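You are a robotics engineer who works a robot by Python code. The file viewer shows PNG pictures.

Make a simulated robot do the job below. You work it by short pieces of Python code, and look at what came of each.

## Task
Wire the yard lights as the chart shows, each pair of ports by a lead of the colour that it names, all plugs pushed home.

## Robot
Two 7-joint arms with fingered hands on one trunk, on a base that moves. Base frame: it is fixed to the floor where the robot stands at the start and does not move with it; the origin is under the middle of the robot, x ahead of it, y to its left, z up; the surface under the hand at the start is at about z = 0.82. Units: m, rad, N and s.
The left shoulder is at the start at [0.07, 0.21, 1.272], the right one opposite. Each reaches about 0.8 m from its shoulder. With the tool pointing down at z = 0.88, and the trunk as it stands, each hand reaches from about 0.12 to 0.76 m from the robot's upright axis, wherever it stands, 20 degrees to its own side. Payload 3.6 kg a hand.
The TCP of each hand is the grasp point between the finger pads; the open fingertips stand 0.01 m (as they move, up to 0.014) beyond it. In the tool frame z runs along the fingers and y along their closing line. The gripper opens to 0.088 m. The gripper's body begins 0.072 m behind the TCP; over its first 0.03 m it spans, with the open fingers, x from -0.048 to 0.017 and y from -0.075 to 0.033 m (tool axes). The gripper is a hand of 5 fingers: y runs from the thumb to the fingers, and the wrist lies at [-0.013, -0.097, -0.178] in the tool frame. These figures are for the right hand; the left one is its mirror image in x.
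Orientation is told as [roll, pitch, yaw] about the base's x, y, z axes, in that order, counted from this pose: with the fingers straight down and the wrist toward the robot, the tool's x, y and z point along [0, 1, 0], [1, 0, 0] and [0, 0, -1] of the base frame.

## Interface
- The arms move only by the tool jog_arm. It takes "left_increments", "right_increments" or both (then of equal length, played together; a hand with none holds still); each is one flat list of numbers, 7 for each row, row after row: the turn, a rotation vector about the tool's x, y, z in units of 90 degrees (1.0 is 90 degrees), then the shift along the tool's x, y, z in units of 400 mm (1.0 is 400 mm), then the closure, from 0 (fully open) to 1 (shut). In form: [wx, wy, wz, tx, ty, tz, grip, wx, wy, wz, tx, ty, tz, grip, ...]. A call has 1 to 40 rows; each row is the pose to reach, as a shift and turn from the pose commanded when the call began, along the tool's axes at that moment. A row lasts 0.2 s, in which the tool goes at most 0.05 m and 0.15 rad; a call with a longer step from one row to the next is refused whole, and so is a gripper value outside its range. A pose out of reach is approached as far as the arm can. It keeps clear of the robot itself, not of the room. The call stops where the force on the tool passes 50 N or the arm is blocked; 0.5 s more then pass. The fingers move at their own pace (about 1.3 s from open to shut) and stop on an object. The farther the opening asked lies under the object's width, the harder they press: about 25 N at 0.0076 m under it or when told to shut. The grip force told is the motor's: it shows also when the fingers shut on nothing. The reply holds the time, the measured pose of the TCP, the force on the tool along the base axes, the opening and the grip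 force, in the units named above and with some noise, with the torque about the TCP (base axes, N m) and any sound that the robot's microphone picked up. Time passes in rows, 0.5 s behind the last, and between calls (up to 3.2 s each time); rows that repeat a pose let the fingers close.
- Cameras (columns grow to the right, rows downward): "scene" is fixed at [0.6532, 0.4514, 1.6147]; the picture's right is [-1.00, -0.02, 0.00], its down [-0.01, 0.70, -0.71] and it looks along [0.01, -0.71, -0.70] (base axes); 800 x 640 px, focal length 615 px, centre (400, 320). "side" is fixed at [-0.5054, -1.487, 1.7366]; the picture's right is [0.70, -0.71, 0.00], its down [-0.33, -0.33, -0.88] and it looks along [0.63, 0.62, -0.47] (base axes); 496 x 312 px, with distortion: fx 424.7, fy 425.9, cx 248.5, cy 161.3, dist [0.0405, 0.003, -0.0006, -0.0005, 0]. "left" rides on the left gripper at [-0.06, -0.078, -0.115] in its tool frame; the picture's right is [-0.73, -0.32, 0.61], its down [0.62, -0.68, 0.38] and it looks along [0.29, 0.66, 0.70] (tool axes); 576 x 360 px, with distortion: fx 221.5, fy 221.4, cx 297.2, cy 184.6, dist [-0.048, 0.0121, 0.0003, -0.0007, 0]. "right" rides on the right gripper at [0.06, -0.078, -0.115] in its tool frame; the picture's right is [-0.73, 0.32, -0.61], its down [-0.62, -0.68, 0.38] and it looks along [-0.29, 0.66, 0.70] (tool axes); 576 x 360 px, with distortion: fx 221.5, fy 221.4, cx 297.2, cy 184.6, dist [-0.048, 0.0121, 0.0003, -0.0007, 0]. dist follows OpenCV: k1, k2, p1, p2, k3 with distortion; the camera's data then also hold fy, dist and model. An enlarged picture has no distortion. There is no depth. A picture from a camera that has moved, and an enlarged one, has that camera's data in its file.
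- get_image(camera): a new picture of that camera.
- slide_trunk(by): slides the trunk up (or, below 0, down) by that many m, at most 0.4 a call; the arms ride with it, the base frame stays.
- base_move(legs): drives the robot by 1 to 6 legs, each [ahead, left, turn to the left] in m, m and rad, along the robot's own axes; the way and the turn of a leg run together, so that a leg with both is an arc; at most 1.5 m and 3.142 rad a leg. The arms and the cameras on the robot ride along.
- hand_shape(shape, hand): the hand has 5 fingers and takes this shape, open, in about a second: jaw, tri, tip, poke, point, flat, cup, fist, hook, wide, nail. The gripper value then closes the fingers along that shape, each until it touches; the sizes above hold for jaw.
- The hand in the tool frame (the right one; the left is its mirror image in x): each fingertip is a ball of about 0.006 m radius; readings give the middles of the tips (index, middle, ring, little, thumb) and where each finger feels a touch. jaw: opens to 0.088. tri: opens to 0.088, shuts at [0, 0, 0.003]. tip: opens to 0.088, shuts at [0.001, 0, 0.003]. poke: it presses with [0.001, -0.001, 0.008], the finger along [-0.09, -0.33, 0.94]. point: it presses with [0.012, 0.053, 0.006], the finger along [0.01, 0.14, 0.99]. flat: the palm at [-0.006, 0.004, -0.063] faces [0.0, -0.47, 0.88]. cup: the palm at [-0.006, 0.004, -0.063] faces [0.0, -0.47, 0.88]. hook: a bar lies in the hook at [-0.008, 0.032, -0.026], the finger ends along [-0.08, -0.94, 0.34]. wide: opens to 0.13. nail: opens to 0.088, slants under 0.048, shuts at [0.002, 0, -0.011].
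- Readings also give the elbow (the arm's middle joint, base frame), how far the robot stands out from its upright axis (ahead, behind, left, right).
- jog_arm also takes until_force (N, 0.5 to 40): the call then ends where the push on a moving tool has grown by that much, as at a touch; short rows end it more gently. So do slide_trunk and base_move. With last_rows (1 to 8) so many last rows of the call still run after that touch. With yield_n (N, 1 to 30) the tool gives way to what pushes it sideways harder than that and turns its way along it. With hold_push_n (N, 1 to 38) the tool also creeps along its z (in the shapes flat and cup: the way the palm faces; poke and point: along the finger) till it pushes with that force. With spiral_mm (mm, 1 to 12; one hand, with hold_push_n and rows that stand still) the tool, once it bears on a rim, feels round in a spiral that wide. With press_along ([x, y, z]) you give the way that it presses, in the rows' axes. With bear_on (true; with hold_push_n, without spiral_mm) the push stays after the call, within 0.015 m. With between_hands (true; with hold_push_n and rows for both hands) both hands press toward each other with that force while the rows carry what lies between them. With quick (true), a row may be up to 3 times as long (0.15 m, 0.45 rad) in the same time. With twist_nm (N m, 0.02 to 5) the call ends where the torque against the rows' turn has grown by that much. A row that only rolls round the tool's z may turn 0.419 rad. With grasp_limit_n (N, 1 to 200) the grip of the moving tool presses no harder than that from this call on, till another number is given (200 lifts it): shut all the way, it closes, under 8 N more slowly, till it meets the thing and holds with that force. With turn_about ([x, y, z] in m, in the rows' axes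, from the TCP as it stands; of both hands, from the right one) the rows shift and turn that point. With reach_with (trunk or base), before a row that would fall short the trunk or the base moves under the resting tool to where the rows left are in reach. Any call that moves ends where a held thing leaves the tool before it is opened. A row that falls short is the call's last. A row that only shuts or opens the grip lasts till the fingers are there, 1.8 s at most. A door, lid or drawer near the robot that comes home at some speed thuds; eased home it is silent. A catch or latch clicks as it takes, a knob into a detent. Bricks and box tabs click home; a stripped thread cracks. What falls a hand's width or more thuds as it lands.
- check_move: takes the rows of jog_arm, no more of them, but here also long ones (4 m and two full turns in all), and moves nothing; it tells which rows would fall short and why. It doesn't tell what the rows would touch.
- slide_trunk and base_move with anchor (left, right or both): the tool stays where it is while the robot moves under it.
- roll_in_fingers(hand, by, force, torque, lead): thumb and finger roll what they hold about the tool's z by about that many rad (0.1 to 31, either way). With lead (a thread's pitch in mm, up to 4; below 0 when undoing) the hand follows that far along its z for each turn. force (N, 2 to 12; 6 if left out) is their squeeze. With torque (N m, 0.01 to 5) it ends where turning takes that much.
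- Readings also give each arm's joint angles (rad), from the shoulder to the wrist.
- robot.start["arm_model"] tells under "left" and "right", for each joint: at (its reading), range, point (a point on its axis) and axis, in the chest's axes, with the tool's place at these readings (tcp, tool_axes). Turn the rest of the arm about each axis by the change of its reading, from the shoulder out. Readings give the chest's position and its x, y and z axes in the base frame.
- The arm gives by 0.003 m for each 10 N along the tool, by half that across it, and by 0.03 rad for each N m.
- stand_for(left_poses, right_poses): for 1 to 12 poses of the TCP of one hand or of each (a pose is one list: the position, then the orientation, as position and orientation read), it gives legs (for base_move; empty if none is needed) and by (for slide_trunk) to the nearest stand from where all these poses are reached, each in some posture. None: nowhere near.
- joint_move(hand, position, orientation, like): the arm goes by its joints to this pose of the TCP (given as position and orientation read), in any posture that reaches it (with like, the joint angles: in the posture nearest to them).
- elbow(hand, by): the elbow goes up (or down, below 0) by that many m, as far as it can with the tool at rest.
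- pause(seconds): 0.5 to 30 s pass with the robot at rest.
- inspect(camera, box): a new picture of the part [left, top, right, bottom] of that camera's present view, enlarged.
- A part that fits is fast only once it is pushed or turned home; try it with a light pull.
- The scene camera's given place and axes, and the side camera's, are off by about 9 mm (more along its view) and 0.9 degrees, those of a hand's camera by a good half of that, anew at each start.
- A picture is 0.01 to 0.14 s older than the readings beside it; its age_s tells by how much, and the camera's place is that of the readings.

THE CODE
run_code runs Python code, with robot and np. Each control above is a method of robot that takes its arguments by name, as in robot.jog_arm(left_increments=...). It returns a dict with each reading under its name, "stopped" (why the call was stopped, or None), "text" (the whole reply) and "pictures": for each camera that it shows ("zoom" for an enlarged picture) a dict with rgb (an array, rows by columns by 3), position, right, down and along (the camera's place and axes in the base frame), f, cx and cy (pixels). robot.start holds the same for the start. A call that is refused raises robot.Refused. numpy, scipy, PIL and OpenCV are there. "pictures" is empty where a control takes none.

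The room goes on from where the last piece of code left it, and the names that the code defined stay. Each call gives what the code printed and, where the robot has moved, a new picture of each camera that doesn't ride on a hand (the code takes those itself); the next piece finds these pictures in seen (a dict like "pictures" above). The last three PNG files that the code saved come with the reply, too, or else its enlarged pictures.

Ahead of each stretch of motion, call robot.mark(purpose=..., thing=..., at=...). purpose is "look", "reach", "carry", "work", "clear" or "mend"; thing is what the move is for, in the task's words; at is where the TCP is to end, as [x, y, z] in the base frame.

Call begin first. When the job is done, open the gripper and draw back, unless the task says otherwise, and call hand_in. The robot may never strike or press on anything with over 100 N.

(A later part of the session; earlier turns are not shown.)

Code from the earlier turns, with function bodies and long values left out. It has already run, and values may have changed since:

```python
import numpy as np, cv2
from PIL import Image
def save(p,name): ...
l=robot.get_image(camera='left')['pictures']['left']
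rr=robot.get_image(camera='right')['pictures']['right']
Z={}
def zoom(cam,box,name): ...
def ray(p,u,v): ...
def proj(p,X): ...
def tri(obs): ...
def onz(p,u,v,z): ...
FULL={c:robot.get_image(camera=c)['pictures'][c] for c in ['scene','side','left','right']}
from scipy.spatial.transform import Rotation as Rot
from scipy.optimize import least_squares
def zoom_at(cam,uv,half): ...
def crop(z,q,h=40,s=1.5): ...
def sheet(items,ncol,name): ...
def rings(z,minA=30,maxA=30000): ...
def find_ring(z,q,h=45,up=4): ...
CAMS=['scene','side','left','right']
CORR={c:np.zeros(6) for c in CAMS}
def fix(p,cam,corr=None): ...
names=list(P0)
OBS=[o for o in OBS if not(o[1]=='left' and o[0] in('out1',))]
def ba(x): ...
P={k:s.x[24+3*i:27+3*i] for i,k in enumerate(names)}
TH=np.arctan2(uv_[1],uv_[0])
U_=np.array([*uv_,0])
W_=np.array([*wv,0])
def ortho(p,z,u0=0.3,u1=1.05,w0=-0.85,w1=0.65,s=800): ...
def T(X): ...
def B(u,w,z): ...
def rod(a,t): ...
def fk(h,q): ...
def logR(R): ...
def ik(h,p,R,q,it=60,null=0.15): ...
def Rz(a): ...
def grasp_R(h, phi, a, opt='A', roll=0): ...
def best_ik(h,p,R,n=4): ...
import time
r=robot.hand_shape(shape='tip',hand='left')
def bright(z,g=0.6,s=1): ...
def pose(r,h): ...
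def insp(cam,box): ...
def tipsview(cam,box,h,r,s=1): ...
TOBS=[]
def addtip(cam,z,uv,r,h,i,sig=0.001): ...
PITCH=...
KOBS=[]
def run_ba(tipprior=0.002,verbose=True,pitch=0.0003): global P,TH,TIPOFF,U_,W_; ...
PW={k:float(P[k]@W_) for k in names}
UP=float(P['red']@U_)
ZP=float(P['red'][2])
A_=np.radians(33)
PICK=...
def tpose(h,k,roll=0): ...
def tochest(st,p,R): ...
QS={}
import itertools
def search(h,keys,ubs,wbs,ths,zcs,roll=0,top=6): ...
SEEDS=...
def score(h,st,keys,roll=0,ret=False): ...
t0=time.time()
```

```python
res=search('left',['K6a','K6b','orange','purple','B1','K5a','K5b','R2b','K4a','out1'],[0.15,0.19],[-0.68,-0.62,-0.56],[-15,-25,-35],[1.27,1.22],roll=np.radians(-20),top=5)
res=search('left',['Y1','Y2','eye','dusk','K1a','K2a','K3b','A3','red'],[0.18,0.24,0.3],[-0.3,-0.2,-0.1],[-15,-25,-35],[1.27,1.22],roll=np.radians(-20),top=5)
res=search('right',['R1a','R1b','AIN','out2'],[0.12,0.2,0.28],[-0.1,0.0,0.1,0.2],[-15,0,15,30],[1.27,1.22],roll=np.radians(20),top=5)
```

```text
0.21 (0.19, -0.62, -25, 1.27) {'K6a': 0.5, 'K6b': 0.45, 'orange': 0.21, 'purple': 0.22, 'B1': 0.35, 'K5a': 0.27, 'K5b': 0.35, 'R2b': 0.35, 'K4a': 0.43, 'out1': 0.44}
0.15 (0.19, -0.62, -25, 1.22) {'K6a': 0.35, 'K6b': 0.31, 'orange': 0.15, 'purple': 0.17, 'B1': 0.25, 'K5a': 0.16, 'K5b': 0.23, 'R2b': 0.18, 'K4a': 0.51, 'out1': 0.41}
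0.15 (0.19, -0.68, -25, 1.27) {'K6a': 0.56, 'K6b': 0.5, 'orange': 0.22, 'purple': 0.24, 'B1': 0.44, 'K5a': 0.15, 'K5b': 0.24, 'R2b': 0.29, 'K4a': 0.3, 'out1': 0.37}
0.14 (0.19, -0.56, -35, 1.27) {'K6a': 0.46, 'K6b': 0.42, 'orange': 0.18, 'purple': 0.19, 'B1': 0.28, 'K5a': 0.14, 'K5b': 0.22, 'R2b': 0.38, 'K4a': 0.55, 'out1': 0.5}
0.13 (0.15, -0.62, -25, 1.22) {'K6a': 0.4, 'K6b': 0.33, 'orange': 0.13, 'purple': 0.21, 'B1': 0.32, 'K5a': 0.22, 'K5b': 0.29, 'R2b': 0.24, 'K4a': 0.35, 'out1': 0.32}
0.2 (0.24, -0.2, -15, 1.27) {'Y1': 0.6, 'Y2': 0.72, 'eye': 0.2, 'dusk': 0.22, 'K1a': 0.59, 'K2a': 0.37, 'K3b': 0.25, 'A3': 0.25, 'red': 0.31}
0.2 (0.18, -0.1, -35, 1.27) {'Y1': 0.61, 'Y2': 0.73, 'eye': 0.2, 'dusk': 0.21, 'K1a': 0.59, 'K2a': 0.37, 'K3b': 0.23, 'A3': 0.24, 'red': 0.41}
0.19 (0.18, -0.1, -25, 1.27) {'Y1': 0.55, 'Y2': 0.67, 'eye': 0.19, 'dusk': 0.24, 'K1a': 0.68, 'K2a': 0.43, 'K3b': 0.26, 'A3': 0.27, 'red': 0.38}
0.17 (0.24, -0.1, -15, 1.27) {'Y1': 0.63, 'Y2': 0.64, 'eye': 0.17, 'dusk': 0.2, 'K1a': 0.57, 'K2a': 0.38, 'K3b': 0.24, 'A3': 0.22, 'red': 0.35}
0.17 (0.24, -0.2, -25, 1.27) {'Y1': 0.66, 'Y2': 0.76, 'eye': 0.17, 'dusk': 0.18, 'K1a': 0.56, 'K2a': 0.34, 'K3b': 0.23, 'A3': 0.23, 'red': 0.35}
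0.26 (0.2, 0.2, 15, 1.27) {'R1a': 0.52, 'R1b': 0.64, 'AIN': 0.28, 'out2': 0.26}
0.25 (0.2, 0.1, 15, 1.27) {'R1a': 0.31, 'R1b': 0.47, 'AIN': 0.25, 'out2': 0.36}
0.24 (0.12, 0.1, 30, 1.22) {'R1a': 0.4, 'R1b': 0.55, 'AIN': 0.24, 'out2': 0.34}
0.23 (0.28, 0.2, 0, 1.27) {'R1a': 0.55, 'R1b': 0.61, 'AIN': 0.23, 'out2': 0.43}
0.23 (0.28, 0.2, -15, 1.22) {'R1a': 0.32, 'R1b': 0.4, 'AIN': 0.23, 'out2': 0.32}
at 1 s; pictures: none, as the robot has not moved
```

```python
S={'r':r}
def upd(r): S['r']=r; return r
def brief(r,h='left'):
    p,R=pose(r,h)
    print('t',r['t'],'stop',r['stopped'],'tcp(u,w,z)',T(p).round(4),'F',T(np.array(r[h+'_wrist_force'])).round(1),'open',r[h+'_opening'],'grip',r[h+'_grip_force'],'q',r[h+'_joint angles'])
    ex=[l for l in r['text'].split('\n') if not l.startswith(('left_','right_','t:','trunk travel','robot x','stands out','chest')) or ('touch' in l or 'mean' in l)]
    if ex: print('  ',' | '.join(ex))
def base_leg(u,w,th):
    x,y,hd=S['r']['robot x, y, heading']
    d=Rz(hd).T@(B(u,w,0)-[x,y,0]); a=np.radians(th)+TH-hd
    V=np.eye(2) if abs(a)<1e-4 else np.array([[np.sin(a),np.cos(a)-1],[1-np.cos(a),np.sin(a)]])/a
    v=np.linalg.solve(V,d[:2]); return [float(v[0]),float(v[1]),float(a)]
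def base_now():
    x,y,hd=S['r']['robot x, y, heading']; return T(np.array([x,y,0.]))[:2].round(4),round(float(np.degrees(hd-TH)),2)
def zoomX(cam,X,frac=1/12.):
    f=robot.get_image(camera=cam)['pictures'][cam]; FULL[cam]=f
    uv=proj(fix(f,cam),X); H,W=f['rgb'].shape[:2]
    return zoom_at(cam,uv,H*frac)
def add_rings(cam,keys=None,tol=25,add=True,show=None):
    f=robot.get_image(camera=cam)['pictures'][cam]; FULL[cam]=f; H,W=f['rgb'].shape[:2]; ff=fix(f,cam); tiles=[];out={}
    for k in keys or names:
        d=(P[k]-ff['position'])@ff['along']
        if d<0.03: continue
        if np.linalg.norm(P[k]-ff['position'])/d>2.0: continue
        uv=proj(ff,P[k])
        if not(10<uv[0]<W-10 and 10<uv[1]<H-10): continue
        z=zoom_at(cam,uv,H/12); zz=fix(z,cam); q=proj(zz,P[k]); rad=0.009*z['f']/d
        h=int(rad*2.2+12); b=find_ring(z,q,h=h,up=4 if h<60 else 2)
        if b is None or not(0.5<b[2].max()/2/rad<1.8): continue
        # compare with the projected ring's ellipse centre (perspective)
        an=np.linspace(0,2*np.pi,40,endpoint=False); c=proj(zz,P[k]+0.009*(np.cos(an)[:,None]*W_+np.sin(an)[:,None]*[0,0,1]))
        e=cv2.fitEllipse((c*10).astype(np.float32)); ec=np.array(e[0])/10; es=np.array(e[1])/10
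        if np.abs(np.sort(es)/np.sort(b[2])-1).max()>0.15: continue
        uvm=b[1]-(ec-q); err=(uvm-q)*d/z['f']*1000
        if np.linalg.norm(err)>tol: continue
        out[k]=err.round(1).tolist()
        if add: OBS.append((k,cam,z,uvm))
    print(cam,out); return out
robot.mark(purpose='reach',thing='black lead at the right end',at=list(B(0.75,-0.66,0.9)))
leg=base_leg(0.10,-0.33,-25); print(leg)
r=upd(robot.base_move(legs=[leg])); brief(r); print(base_now())
add_rings('left'); add_rings('right')
save(FULL['left'],'a.png')
```

```text
[0.12825404318028216, -0.326057191264366, -0.7164156667594486]
t 3.7 stop None tcp(u,w,z) [ 0.5706 -0.5482  1.1622] F [-0.  -0.6  0. ] open 0.0875 grip 0.0 q [1.897, 0.389, -1.712, 1.861, 1.208, -1.414, 1.522]
(array([ 0.1037, -0.3305]), -24.86)
left {'dusk': [0.8, -1.6], 'eye': [0.6, -1.3], 'out1': [0.5, -1.0], 'B3': [0.3, -0.1], 'yellow': [0.2, 0.2], 'purple': [0.1, 0.3], 'orange': [0.0, 0.7]}
right {}
at 4 s; pictures: scene, side, a.png
```

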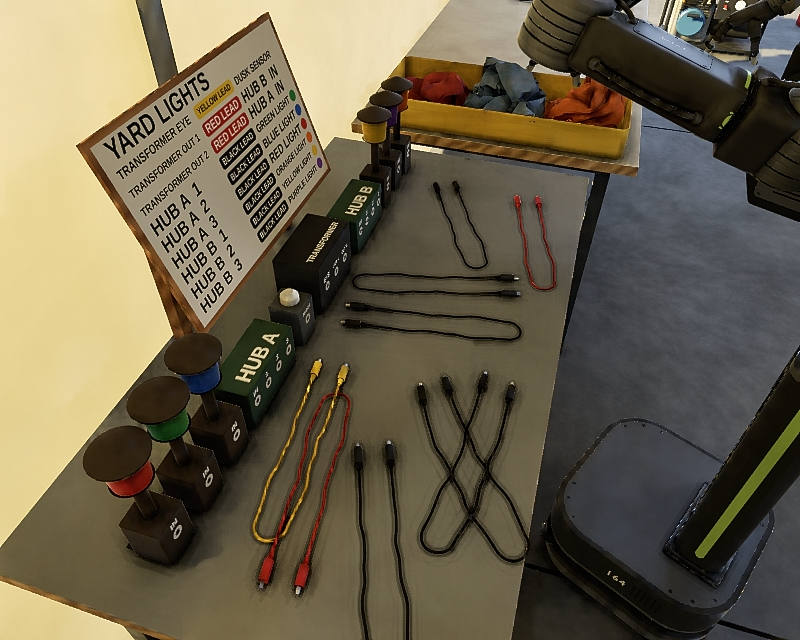

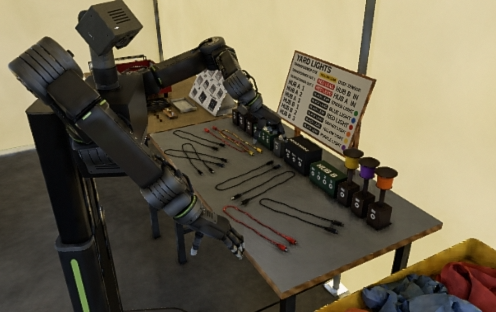

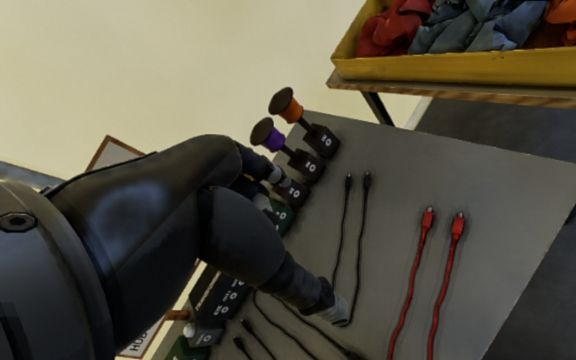

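```python
from scipy.ndimage import map_coordinates
LB=0.013; RB=0.0065; RP=0.00275; LP=0.010
def plug_pts(c,d,o):
    # silhouette samples in the plug's own frame as seen from o: (s along axis, radius, angle), with outward hints
    v=o-c; v_perp=v-(v@d)*d; D=np.linalg.norm(v_perp); e1=v_perp/D; e2=np.cross(d,e1); front=(o-(c+LB*d))@d>0; back=(o-(c-LB*d))@d<0
    L=[]
    def side(s0,s1,r,n,tag):
        a=np.arccos(r/D)
        for sg in(-1,1):
            for s in np.linspace(s0,s1,n): L.append((s,r,sg*a,0,tag))
    def arc(s,r,a0,a1,n,tag):
        for a in np.linspace(a0,a1,n): L.append((s,r,a,1,tag))
    side(-LB+.001,LB-.001,RB,12,0); side(LB+.001,LB+LP-.002,RP,6,1)
    arc(LB,RB,-1.25,1.25,7,0)
    if front: arc(LB,RB,np.pi-1.25,np.pi+1.25,7,0)
    arc(-LB,RB,*((np.pi-1.25,np.pi+1.25) if back else (-1.25,1.25)),7,0)
    arc(LB+LP,0.0018,*((np.pi-1.0,np.pi+1.0) if (o-(c+(LB+LP)*d))@d>0 else (-1.0,1.0)),5,1)
    return np.array(L)
def plug_xyz(L,c,d,o):
    v=o-c; e1=v-(v@d)*d; e1/=np.linalg.norm(e1); e2=np.cross(d,e1)
    rad=np.cos(L[:,2])[:,None]*e1+np.sin(L[:,2])[:,None]*e2
    X=c+L[:,0:1]*d+L[:,1:2]*rad
    tan=np.where(L[:,3:4]==0,d,np.cross(d,rad))
    return X,tan
def hidden(X,c,d,o,spheres=()):
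    ts=np.linspace(0.0012,0.04,40); v=o-X; v/=np.linalg.norm(v,axis=1)[:,None]
    Y=X[:,None,:]+ts[None,:,None]*v[:,None,:]-c; s=Y@d; rr=np.linalg.norm(Y-s[...,None]*d,axis=2)
    hid=((np.abs(s)<LB-.0003)&(rr<RB-.0004)).any(1)|((s>LB)&(s<LB+LP)&(rr<RP-.0004)).any(1)|((s<-LB)&(s>-LB-.01)&(rr<.004)).any(1)
    for sc,sr in spheres:
        t=np.maximum(((sc-X)*v).sum(1),0); hid|=np.linalg.norm(X+t[:,None]*v-sc,axis=1)<sr
    return hid
def fit_plug(views,model,x0,sig,ranges=(0.003,0.002,0.001,0.0006),spheres=(),wts=None):
    x=np.array(x0,float); x0=x.copy()
    ims=[cv2.GaussianBlur(np.sqrt(np.asarray(z['rgb']).astype(np.float32)+4),(0,0),1.0) for z in views]
    for rg in ranges:
        data=[]; c,d=model(x)
        for vi,(z,im) in enumerate(zip(views,ims)):
            o=z['position']; L=plug_pts(c,d,o); X,tan=plug_xyz(L,c,d,o); keep=~hidden(X,c,d,o,spheres); L=L[keep];X=X[keep];tan=tan[keep]
            if len(L)==0: continue
            q=proj(z,X); t=proj(z,X+1e-4*tan)-q; t/=np.linalg.norm(t,axis=1)[:,None]; n=np.stack([-t[:,1],t[:,0]],1)
            ppm=z['f']/((c-o)@z['along']); ss=np.arange(-rg*ppm,rg*ppm+.01,0.25)
            def smp(off):
                Q=q[:,None,:]+(ss[None,:,None]+off)*n[:,None,:]
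                return np.stack([map_coordinates(im[...,k],[Q[...,1],Q[...,0]],order=1,mode='nearest') for k in range(3)],-1)
            g=np.linalg.norm(smp(1.0)-smp(-1.0),axis=2)*np.exp(-0.5*(ss/(rg*ppm*1.1))**2)
            j=g.argmax(1); gm=g.max(1); tgt=q+ss[j][:,None]*n
            w=np.clip(gm/1.2,0,1)*(1 if wts is None else wts[vi]); H,W=im.shape[:2]; w*=(q[:,0]>2)&(q[:,0]<W-2)&(q[:,1]>2)&(q[:,1]<H-2)
            data.append((z,L,tgt,n,w,ppm))
        def f(x):
            c,d=model(x); res=[(x-x0)/np.array(sig)]
            for z,L,tgt,n,w,ppm in data:
                X,_=plug_xyz(L,c,d,z['position']); res.append(w*((proj(z,X)-tgt)*n).sum(1)/ppm/max(0.0003,rg/5))
            return np.concatenate(res)
        x=least_squares(f,x,loss='cauchy',x_scale=np.array(sig),max_nfev=15).x
    return x
def draw_plug(z,c,d,half=0.035,size=300,spheres=(),extra=()):
    o=z['position']; ppm=z['f']/((c-o)@z['along']); s=size/(2*half*ppm); q0=proj(z,c+0.004*d)
    M=np.array([[s,0,size/2-q0[0]*s],[0,s,size/2-q0[1]*s]])
    im=cv2.warpAffine(bright(z,0.65),M,(size,size),flags=cv2.INTER_CUBIC)
    L=plug_pts(c,d,o); X,_=plug_xyz(L,c,d,o); X=X[~hidden(X,c,d,o,spheres)]
    for q in (proj(z,X)-q0)*s+size/2: cv2.circle(im,(int(round(q[0])),int(round(q[1]))),1,(0,255,0),-1)
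    for Xe in extra:
        for q in (proj(z,np.atleast_2d(Xe))-q0)*s+size/2: cv2.circle(im,(int(round(q[0])),int(round(q[1]))),1,(255,0,255),-1)
    return im
def hd(ph,pitch=0): return np.cos(pitch)*(np.cos(ph)*U_+np.sin(ph)*W_)+np.array([0,0,np.sin(pitch)])
run_ba(0.002)
ZT=0.826
def locate(k,cams=('scene',),zsig=0.0003,ranges=(0.006,0.004,0.003,0.002,0.001,0.0006),size=300,spheres=(),store=True):
    u,w,ph=PICK[k][:3]; z0=PICK[k][3] if len(PICK[k])>3 else ZT+RB
    views=[fix(zoomX(c,B(u,w,z0)),c) for c in cams]
    model=lambda x:(B(x[0],x[1],x[2]),hd(x[3]))
    x=fit_plug(views,model,[u,w,z0,np.radians(ph)],[0.01,0.01,zsig,0.3],ranges,spheres)
    print(k,cams,x[:3].round(4),np.degrees(x[3]).round(1))
    if store: PICK[k]=(x[0],x[1],np.degrees(x[3]),x[2])
    return [draw_plug(v,*model(x),size=size,spheres=spheres) for v in views]
tiles=[]
for k in ['K6a','K6b','R2a','R2b']: tiles+=locate(k,('scene','left'),zsig=0.004)
sheet(tiles,4,'a.png')
```

```text
scene [ 0.52  0.15 -0.39] [-0.1 -7.7 -2.6]
side [-0.23 -0.22  0.31] [ 1.4 -1.8  9.8]
left [-0.23 -0.56 -0.44] [ 0.8 -2.2  2.9]
right [0.08 0.37 0.05] [ 2.9 -1.2  5.1]
cost 9.3 ring rms 0.18 tip res [ 0.1 -0.1  0.1  0.3 -0.1  0.1  0.2 -0.7 -0.4 -0.2  0.5  0.3  0.2  0.
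 -0.1 -0.4  0.8  0.6 -0.5 -1.  -0.1 -0.2]
yaw -16.148 u 0.8892 z 0.8663 tipoff [-0.6 -2.9  0.5]
{'red': 0.3285, 'green': 0.2484, 'blue': 0.1683, 'AIN': 0.1002, 'A1': 0.0622, 'A2': 0.0242, 'A3': -0.0138, 'dusk': -0.0939, 'eye': -0.1869, 'out1': -0.2319, 'out2': -0.2769, 'BIN': -0.3699, 'B1': -0.4079, 'B2': -0.4459, 'B3': -0.4839, 'yellow': -0.5518, 'purple': -0.6318, 'orange': -0.7117}
K6a ('scene', 'left') [ 0.7969 -0.6431  0.827 ] -62.5
K6b ('scene', 'left') [ 0.7543 -0.665   0.8266] -62.0
R2a ('scene', 'left') [ 0.6014 -0.644   0.8282] -74.9
R2b ('scene', 'left') [ 0.5552 -0.6565  0.8282] -75.0
at 4 s; pictures: a.png
```

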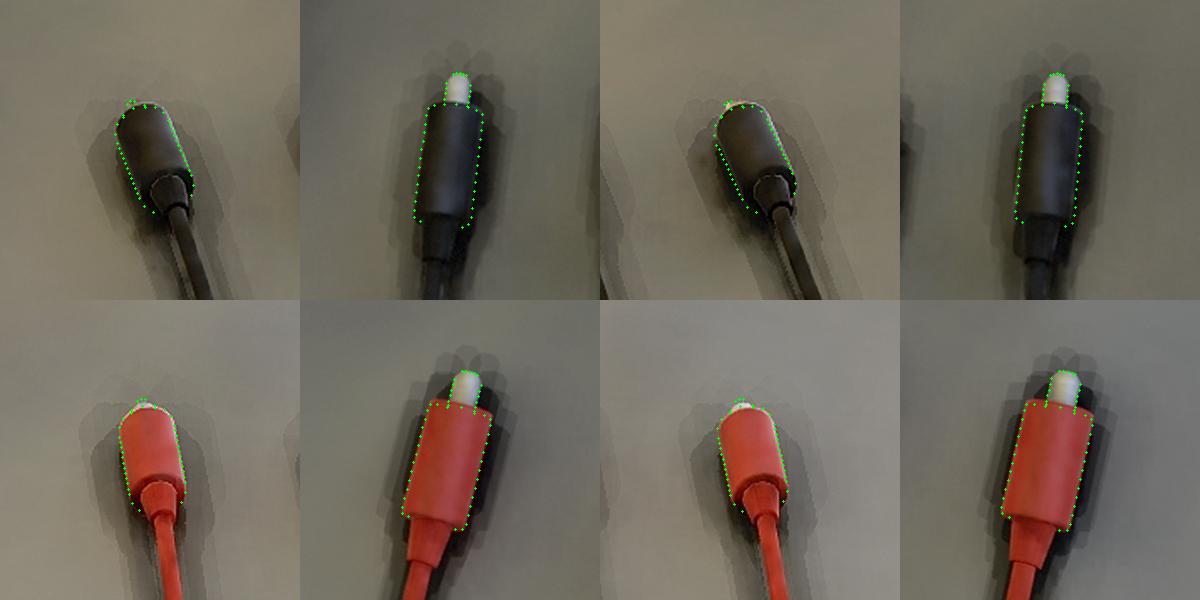

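```python
ZT=0.821; LB=0.0135
def TB(): return np.array([U_,W_,[0,0,1.]]).T
def G(h,phi_deg,roll_deg=0,a=None): return TB()@grasp_R(h,np.radians(phi_deg),A_ if a is None else np.radians(a),roll=np.radians(roll_deg))
def clos(op): return float(np.clip(1-op/0.088,0,1))
GRIP={'left':0.0,'right':0.0}
def rel_rows(h,poses,start=None):
    p0,R0_=start or pose(S['r'],h); rows=[]
    for p,R,g in poses: rows+=list(logR(R0_.T@R)/(np.pi/2))+list(R0_.T@(p-p0)/0.4)+[g]
    return [float(x) for x in rows]
def path(h,wps,vp=0.042,vr=0.13,blend=0.5,start=None,ease=True):
    p0,R0_=start or pose(S['r'],h); W=[(p0,R0_,GRIP[h])]
    for w in wps: W.append((np.array(w[0],float),W[-1][1] if len(w)<2 or w[1] is None else w[1],W[-1][2] if len(w)<3 or w[2] is None else w[2]))
    def lerp(a,b,t): return (a[0]+(b[0]-a[0])*t,a[1]@Rot.from_rotvec(logR(a[1].T@b[1])*t).as_matrix(),a[2]+(b[2]-a[2])*t)
    D=[W[0]]
    for i in range(1,len(W)):
        if i<len(W)-1:
            a=lerp(W[i],W[i-1],blend); b=lerp(W[i],W[i+1],blend); s=D[-1]
            D+=[lerp(s,a,t) for t in np.linspace(0,1,12)[1:]]
            D+=[lerp(lerp(a,W[i],t),lerp(W[i],b,t),t) for t in np.linspace(0,1,24)[1:]]
        else:
            s=D[-1]; D+=[lerp(s,W[i],t) for t in np.linspace(0,1,12)[1:]]
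    c=np.cumsum([0]+[max(np.linalg.norm(b[0]-a[0])/vp,np.linalg.norm(logR(a[1].T@b[1]))/vr,abs(b[2]-a[2])/0.15,1e-9) for a,b in zip(D,D[1:])])
    n=int(np.ceil(c[-1]+(1.2 if ease else 0))); v=np.ones(n)
    if ease and n>2: v[0]=0.55; v[-1]=0.35
    if ease and n>4: v[-2]=0.8
    s=np.cumsum(v)/v.sum()*c[-1]; out=[]
    for x in s:
        i=min(np.searchsorted(c,x-1e-12),len(c)-1); i=max(i,1); out.append(lerp(D[i-1],D[i],np.clip((x-c[i-1])/(c[i]-c[i-1]),0,1)))
    return out
def check(h,poses):
    c=robot.check_move(**{h+'_increments':rel_rows(h,poses)}); return c
def run(h,poses,**kw):
    r=upd(robot.jog_arm(**{h+'_increments':rel_rows(h,poses)},**kw)); GRIP[h]=poses[-1][2]; brief(r,h); return r
UZ=np.array([0,0,1.])
leg=base_leg(0.19,-0.62,-25); print(leg)
r=upd(robot.base_move(legs=[leg])); brief(r); print(base_now())
add_rings('left')
u,w,ph,_=PICK['K6a']
ps=path('left',[(B(u-0.03,w-0.02,0.95),G('left',ph),clos(0.03)),(B(u,w,0.868),G('left',ph),clos(0.03))])
c=check('left',ps); print(len(ps),c['text'],c.keys())
```

```text
[0.20038336086150216, -0.22606617401752296, -0.002176355826502774]
t 6.6 stop None tcp(u,w,z) [ 0.6579 -0.8352  1.1637] F [ 0.1  0.  -0.8] open 0.0875 grip 0.0 q [1.897, 0.389, -1.712, 1.861, 1.208, -1.414, 1.522]
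(array([ 0.1908, -0.6175]), -25.05)
left {'B2': [1.8, 0.1], 'B3': [1.8, 0.1], 'yellow': [1.6, 0.1]}
12 every row is in reach
left fingertips at the last pose, as now bent (base frame): [[0.635, -0.832, 0.866], [0.578, -0.814, 0.898], [0.572, -0.8, 0.895], [0.569, -0.789, 0.895], [0.537, -0.851, 0.867]] dict_keys(['stopped', 'text', 'every row is in reach', 'left fingertips at the last pose, as now bent (base frame)', 'pictures'])
at 7 s; pictures: scene, side, 132_zoom.png, 133_zoom.png, 134_zoom.png
```

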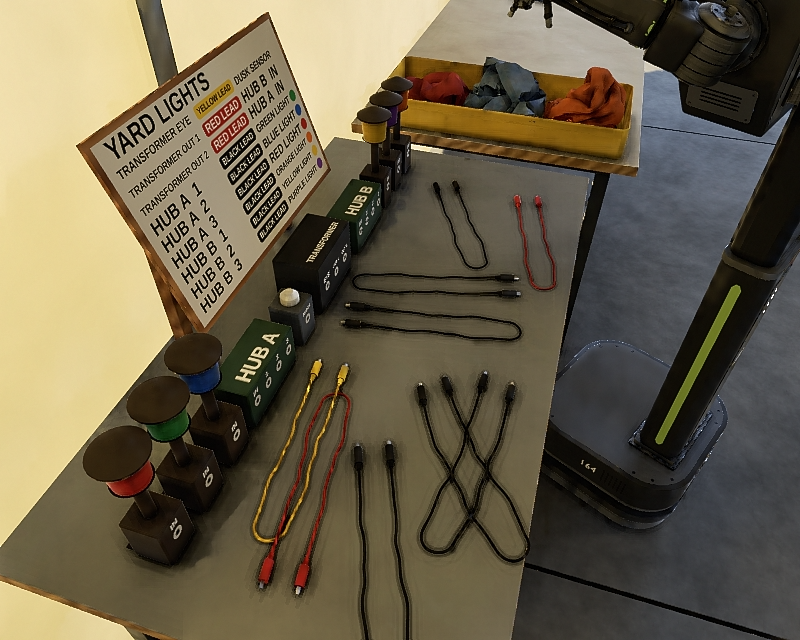

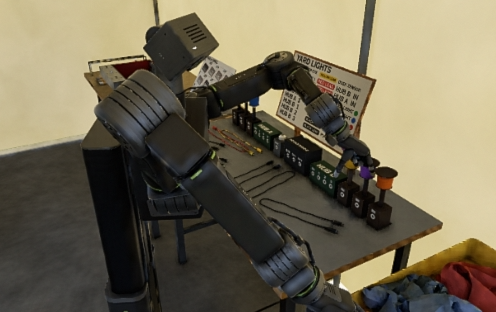

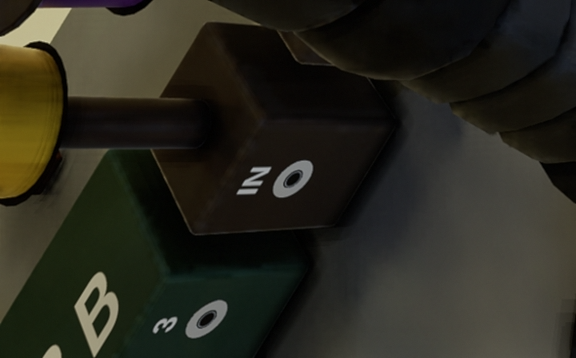

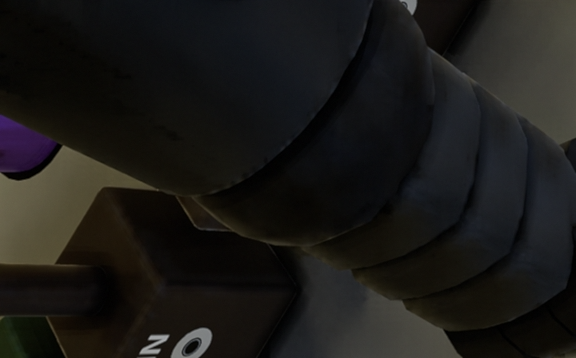

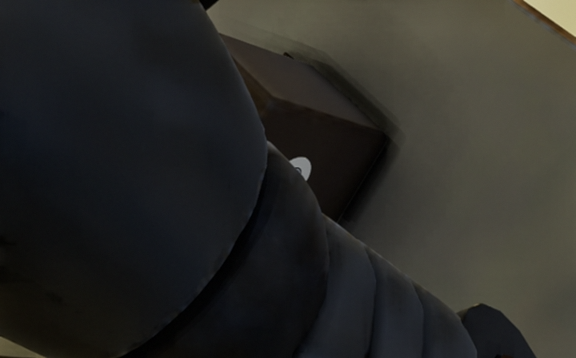

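```python
robot.mark(purpose='reach',thing='first plug of a black lead',at=list(B(u,w,0.829)))
r=run('left',ps); print(r['left_fingertips'])
add_rings('left')
tiles=locate('K6a',('left',),zsig=0.0003,store=False,size=400)+locate('K6b',('left',),zsig=0.0003,store=False,size=400)
sheet(tiles,2,'a.png')
Z['t9'],im=tipsview('left',[230,180,390,280],'left',r,2); Image.fromarray(im).save('b.png')
Z['t10'],im=tipsview('scene',[390,100,520,204],'left',r); Image.fromarray(im).save('c.png')
```

```text
t 10.1 stop None tcp(u,w,z) [ 0.7976 -0.6475  0.8658] F [-1.2  0.3  0.2] open 0.0318 grip 0.1 q [1.148, 0.836, -1.878, 1.721, 0.162, -1.058, 2.695]
   left joints allow a turn about the tool's z of: [1.396, -1.222]
[[-0.0007, 0.0216, 0.0035], [0.0062, -0.0035, -0.0387], [0.0211, -0.0058, -0.0458], [0.0312, -0.0069, -0.0521], [0.0001, -0.0208, 0.0022]]
left {'out2': [0.0, -1.0], 'BIN': [0.6, -1.2], 'B1': [0.8, -1.2], 'B2': [1.0, -1.2], 'B3': [1.0, -1.5], 'orange': [1.7, -1.6]}
K6a ('left',) [ 0.7985 -0.6441  0.827 ] -63.2
K6b ('left',) [ 0.7553 -0.6661  0.8276] -63.0
at 10 s; pictures: scene, side, a.png, b.png, c.png
```

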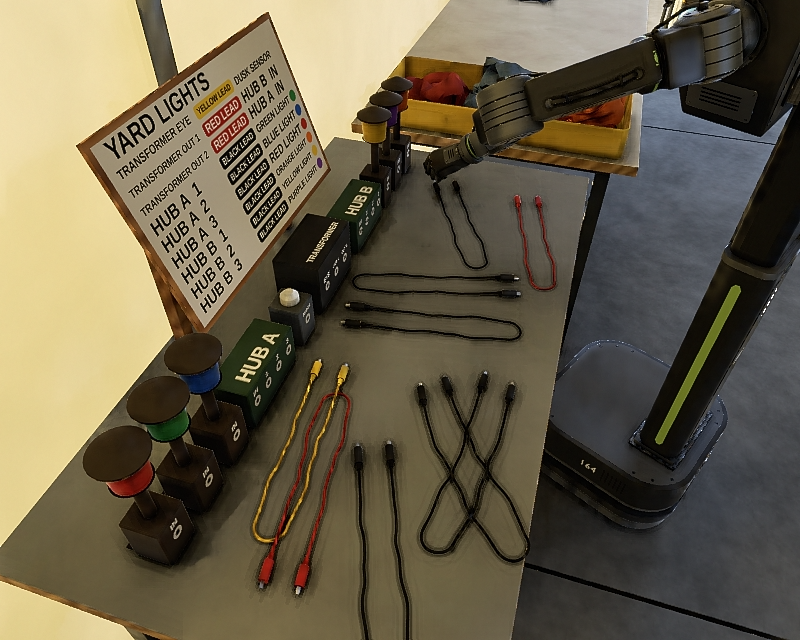

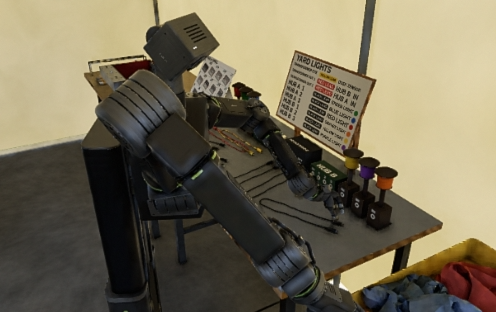

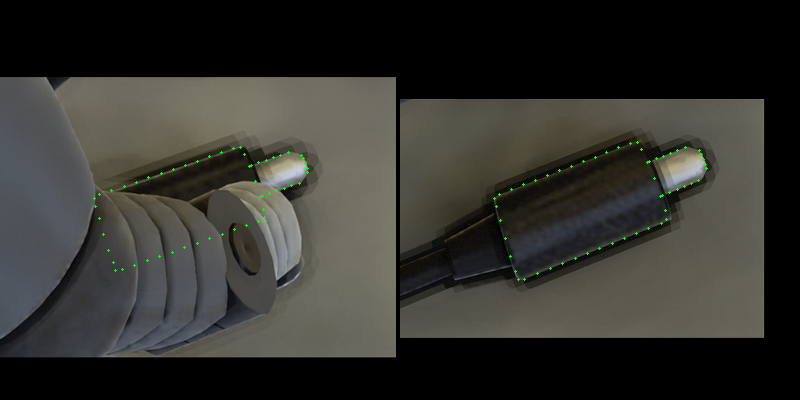

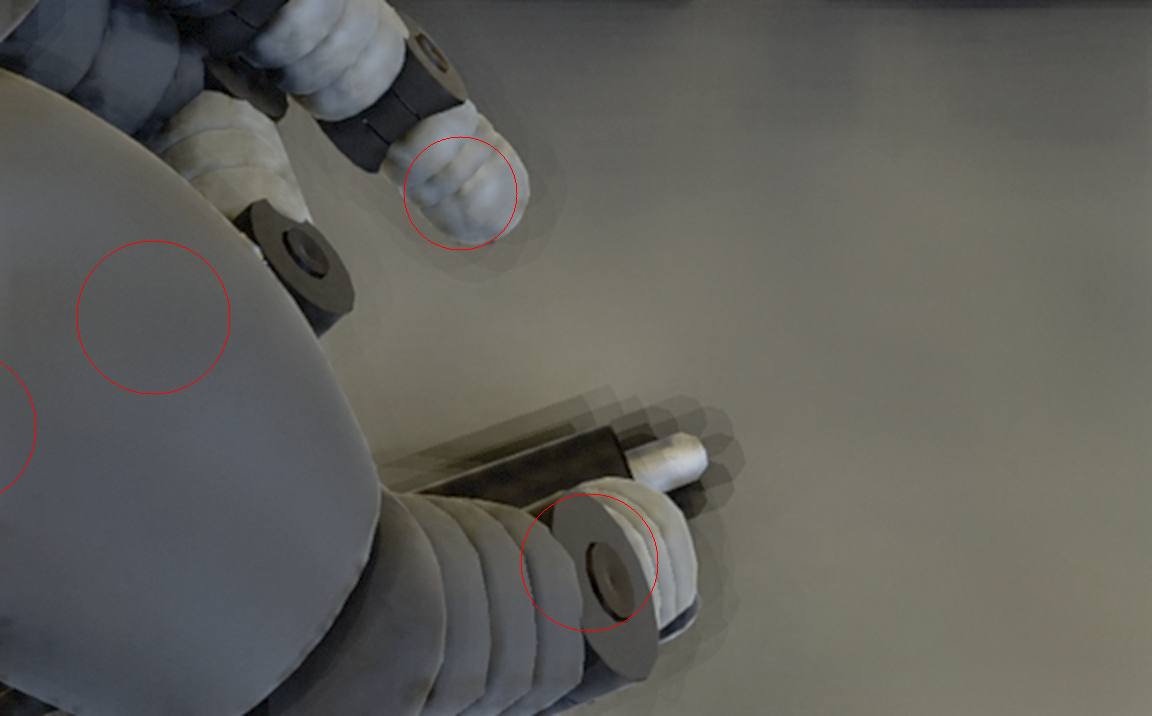

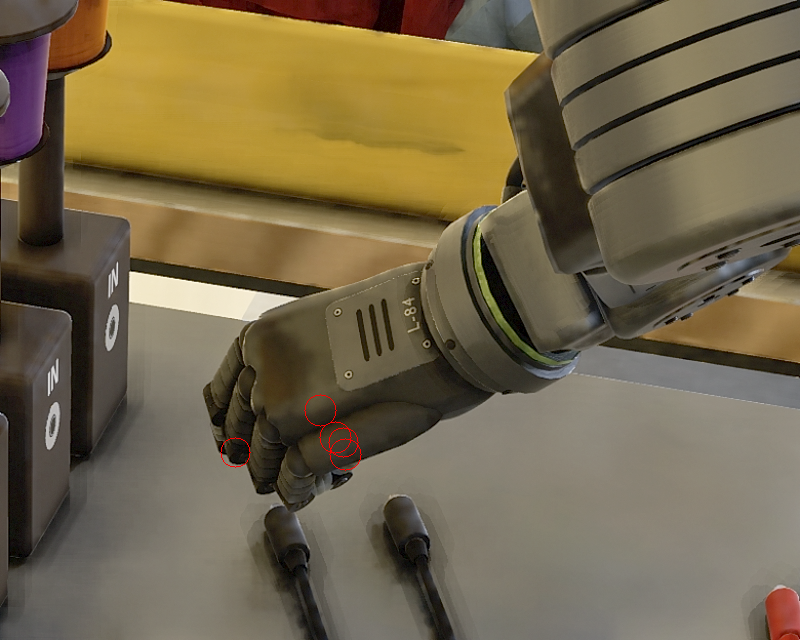

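```python
p,R=pose(r,'left'); print('cam in tool',R.T@(Z['t9']['position']-p))
run_ba(0.006)
for k in ['K6a','K6b']: locate(k,('left',),zsig=0.0003,store=False)
Z['t9'],im=tipsview('left',[230,180,390,280],'left',r,2); Image.fromarray(im).save('b.png')
tiles=[]
for k in ['K6a','K6b']: tiles+=locate(k,('scene','left'),zsig=0.004,store=False)
sheet(tiles,4,'a.png')
```

```text
cam in tool [-0.06106656 -0.07872715 -0.11660532]
scene [ 0.5   0.16 -0.44] [  0.4 -10.4  -5.4]
side [-0.21 -0.27  0.29] [ 2.1 -4.3  9.6]
left [-0.27 -0.5  -0.39] [-2.1 -3.1  0.1]
right [0.19 0.35 0.02] [ 4.8 -1.5  2.8]
cost 13.6 ring rms 0.23 tip res [ 0.1 -0.   0.1  0.5 -0.1 -0.   0.2 -0.8 -0.5 -0.3  0.6  0.3  0.3 -0.
 -0.1 -0.5  1.3  0.5  0.1 -0.9  0.1 -0. ]
yaw -16.125 u 0.8882 z 0.87 tipoff [-0.4 -3.6 -3.2]
{'red': 0.3284, 'green': 0.2483, 'blue': 0.1683, 'AIN': 0.1002, 'A1': 0.0622, 'A2': 0.0242, 'A3': -0.0139, 'dusk': -0.0939, 'eye': -0.1869, 'out1': -0.2319, 'out2': -0.2768, 'BIN': -0.3699, 'B1': -0.4079, 'B2': -0.4458, 'B3': -0.4837, 'yellow': -0.5516, 'purple': -0.6315, 'orange': -0.7115}
K6a ('left',) [ 0.7982 -0.642   0.827 ] -63.8
K6b ('left',) [ 0.7532 -0.6641  0.8312] -63.1
K6a ('scene', 'left') [ 0.7958 -0.6423  0.8312] -63.0
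K6b ('scene', 'left') [ 0.7532 -0.664   0.8311] -63.1
at 10 s; pictures: b.png, a.png
```

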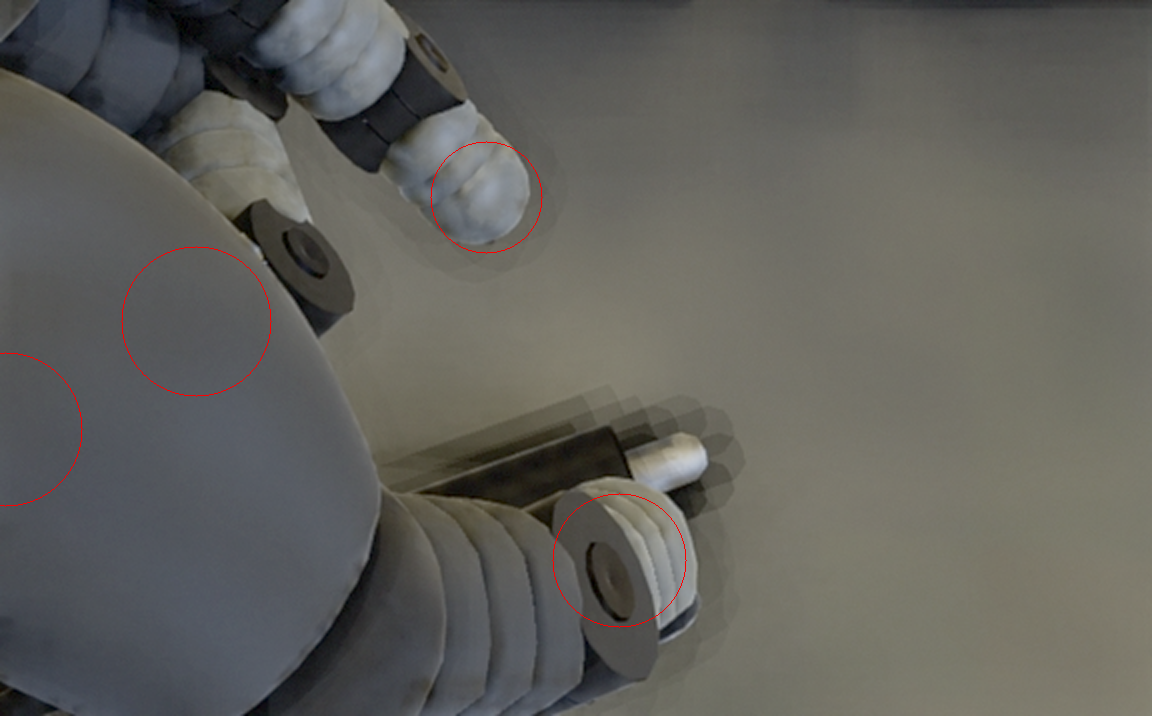

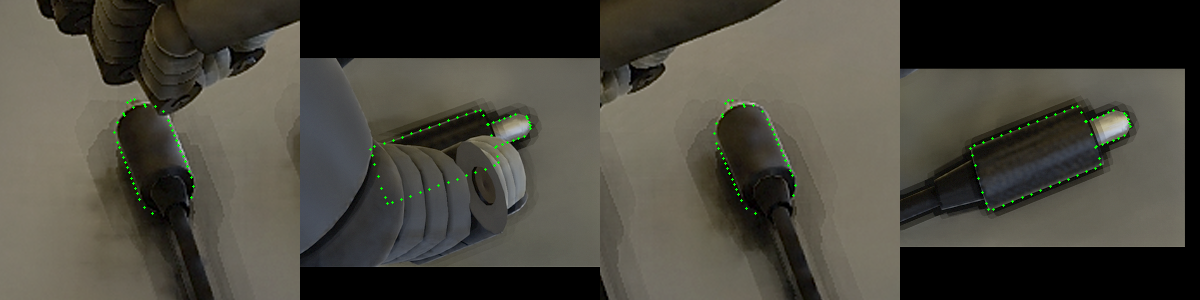

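```python
for i in range(6):
    g=robot.get_image(camera='left'); pc=g['pictures']['left']
    if 'left_position' in g:
        p,R=pose(g,'left'); print(g['t'],T(p).round(4),g['left_orientation'],(R.T@(pc['position']-p)).round(4),pc['position'],pc['along'])
    else: print(g['text'],pc['position'],pc['along'])
print(r['left_position'],r['left_orientation'])
```

```text
taken [ 0.5068 -0.8472  0.9971] [ 0.6687 -0.0022 -0.7435]
taken [ 0.5068 -0.8472  0.9971] [ 0.6687 -0.0022 -0.7435]
taken [ 0.5068 -0.8472  0.9971] [ 0.6687 -0.0022 -0.7435]
taken [ 0.5068 -0.8472  0.9971] [ 0.6687 -0.0022 -0.7435]
taken [ 0.5068 -0.8472  0.9971] [ 0.6687 -0.0022 -0.7435]
taken [ 0.5068 -0.8472  0.9971] [ 0.6687 -0.0022 -0.7435]
[0.586, -0.8438, 0.8658] [-0.575, 0.003, 0.197]
at 10 s; pictures: none, as the robot has not moved
```

```python
def camR(pc):
    R=np.array([pc['right'],pc['down'],pc['along']],float).T; U,_,Vt=np.linalg.svd(R); return U@Vt
MOUNT={}
for h,pc in (('left',l),('right',rr)):
    p,R=pose(robot.start,h); MOUNT[h]=(R.T@(pc['position']-p),R.T@camR(pc)); print(h,MOUNT[h][0].round(4),MOUNT[h][1].T.round(3))
def pose_from(pc,h):
    R=camR(pc)@MOUNT[h][1].T; return np.array(pc['position'])-R@MOUNT[h][0],R
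def now(h='left'): return pose_from(robot.get_image(camera=h)['pictures'][h],h)
p,R=now(); print(T(p).round(4),np.degrees(logR(R@G('left',-62.5).T)).round(2)); p2,R2=pose(r,'left'); print(T(p2).round(4),np.degrees(logR(R2@G('left',-62.5).T)).round(2))
```

```text
left [-0.0592 -0.0797 -0.1155] [[-0.727 -0.322  0.607]
 [ 0.622 -0.683  0.383]
 [ 0.291  0.656  0.697]]
right [ 0.0599 -0.0791 -0.1149] [[-0.725  0.322 -0.609]
 [-0.624 -0.681  0.383]
 [-0.291  0.658  0.694]]
[ 0.7988 -0.6479  0.8678] [0.04 0.08 0.06]
[ 0.7973 -0.6479  0.8658] [ 0.02  0.18 -0.09]
at 10 s; pictures: none, as the robot has not moved
```

```python
def tipsview(cam,box,h,s=1):
    z=insp(cam,box); zz=fix(z,cam); im=bright(z,s=s); p,R=now(h)
    for t in [S['r'][h+'_fingertips'][i] for i in (0,4)]:
        X=p+R@np.array(t); rad=0.006*zz['f']/((X-zz['position'])@zz['along'])
        cv2.circle(im,tuple((s*proj(zz,X)).astype(int)),int(rad*s),(255,0,0),1)
    return z,im
Z['t9'],im=tipsview('left',[230,180,390,280],'left',2); Image.fromarray(im).save('b.png')
Z['t11'],im=tipsview('side',[300,180,383,232],'left',2); Image.fromarray(im).save('c.png')
```

```text
at 10 s; pictures: b.png, c.png
```

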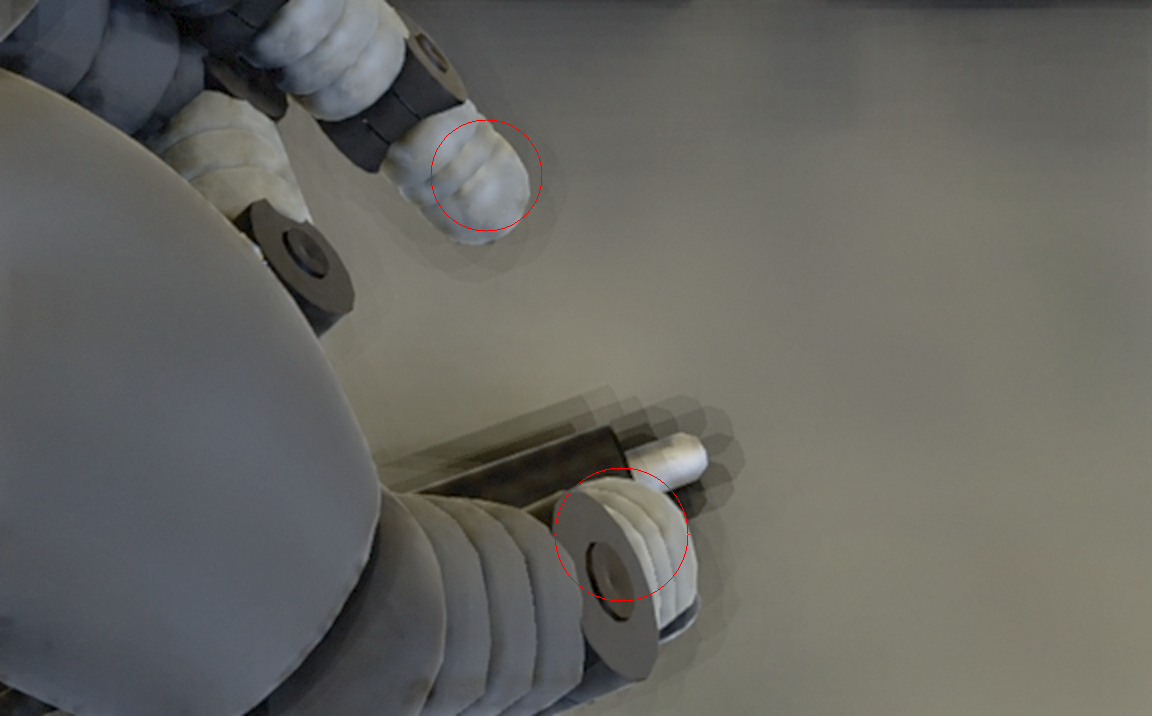

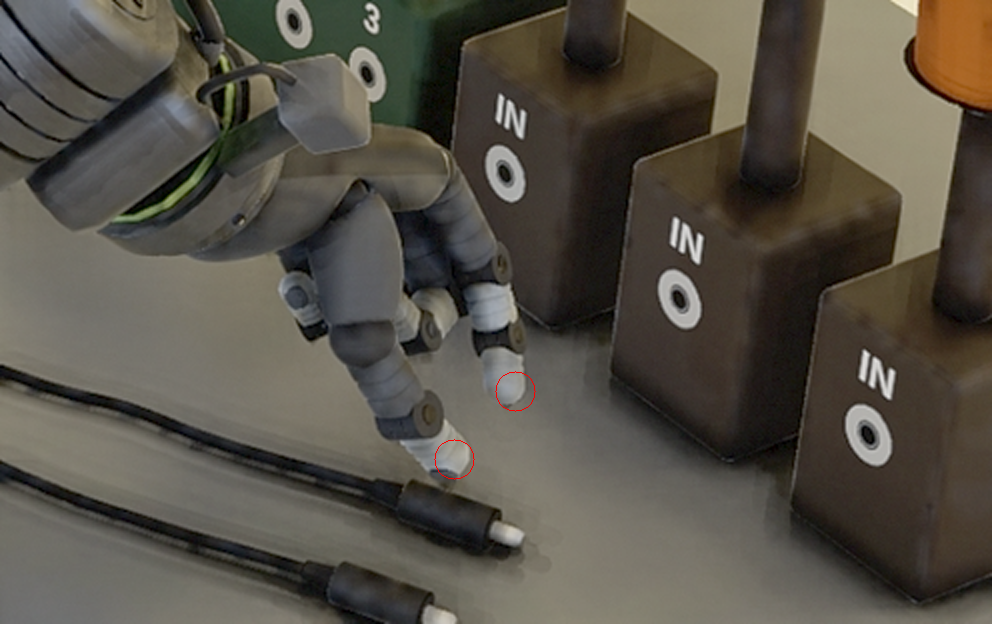

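```python
def rel_rows(h,poses,start=None):
    p0,R0_=start or now(h); rows=[]
    for p,R,g in poses: rows+=list(logR(R0_.T@R)/(np.pi/2))+list(R0_.T@(p-p0)/0.4)+[g]
    return [float(x) for x in rows]
_path=path
def path(h,wps,**kw):
    if kw.get('start') is None: kw['start']=now(h)
    return _path(h,wps,**kw)
PINCH={'left':np.array([0,-0.0012,0.003]),'right':np.array([0,-0.0012,0.003])}
PICK['K6a']=(0.7958,-0.6423,-63.0,0.8312); PICK['K6b']=(0.7532,-0.664,-63.1,0.8311)
def grasp_pose(h,k,s=-0.002,roll=0):
    u,w,ph,z=PICK[k]; R=G(h,ph,roll); return B(u,w,z)+s*hd(np.radians(ph))-R@PINCH[h],R
pg,Rg=grasp_pose('left','K6a'); print(T(pg))
p,R=now(); g=GRIP['left']
zs=[0.863,0.858,0.853,0.848,0.8435,0.840,0.838,0.8367,0.8355,0.8343,0.8331,0.832,0.831,0.830,0.829,0.828,0.827]
ps=[]
for i,z in enumerate(zs):
    t=min(1,(i+1)/3); q=p+(pg-p)*t; q[2]=z; ps.append((q,Rg,g))
r=run('left',ps,until_force=2.5); print(T(now()[0]).round(4))
Z['t9'],im=tipsview('left',[230,180,390,280],'left',2); Image.fromarray(im).save('b.png')
Z['t11'],im=tipsview('side',[300,190,383,242],'left',2); Image.fromarray(im).save('c.png')
```

```text
[ 0.79521944 -0.63851737  0.83371601]
t 14.4 stop stopped in row 17 (left hand): the force on the tool changed by as much as was asked; the commanded pose now lies on the row's line, as far along as the tool got tcp(u,w,z) [ 0.792  -0.6348  0.8306] F [ 0.8 -1.3  3.6] open 0.0259 grip 0.1 q [0.967, 0.836, -1.74, 1.635, 0.056, -0.998, 2.667]
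   left_touch: [[0.0037, 0.0221, 0.0097], -, -, -, [0.004, -0.0232, 0.01]] | left joints allow a turn about the tool's z of: [1.222, -1.396] | stopped in row 17 (left hand): the force on the tool changed by as much as was asked; the commanded pose now lies on the row's line, as far along as the tool got
[ 0.7935 -0.6348  0.8316]
at 14 s; pictures: scene, side, b.png, c.png
```

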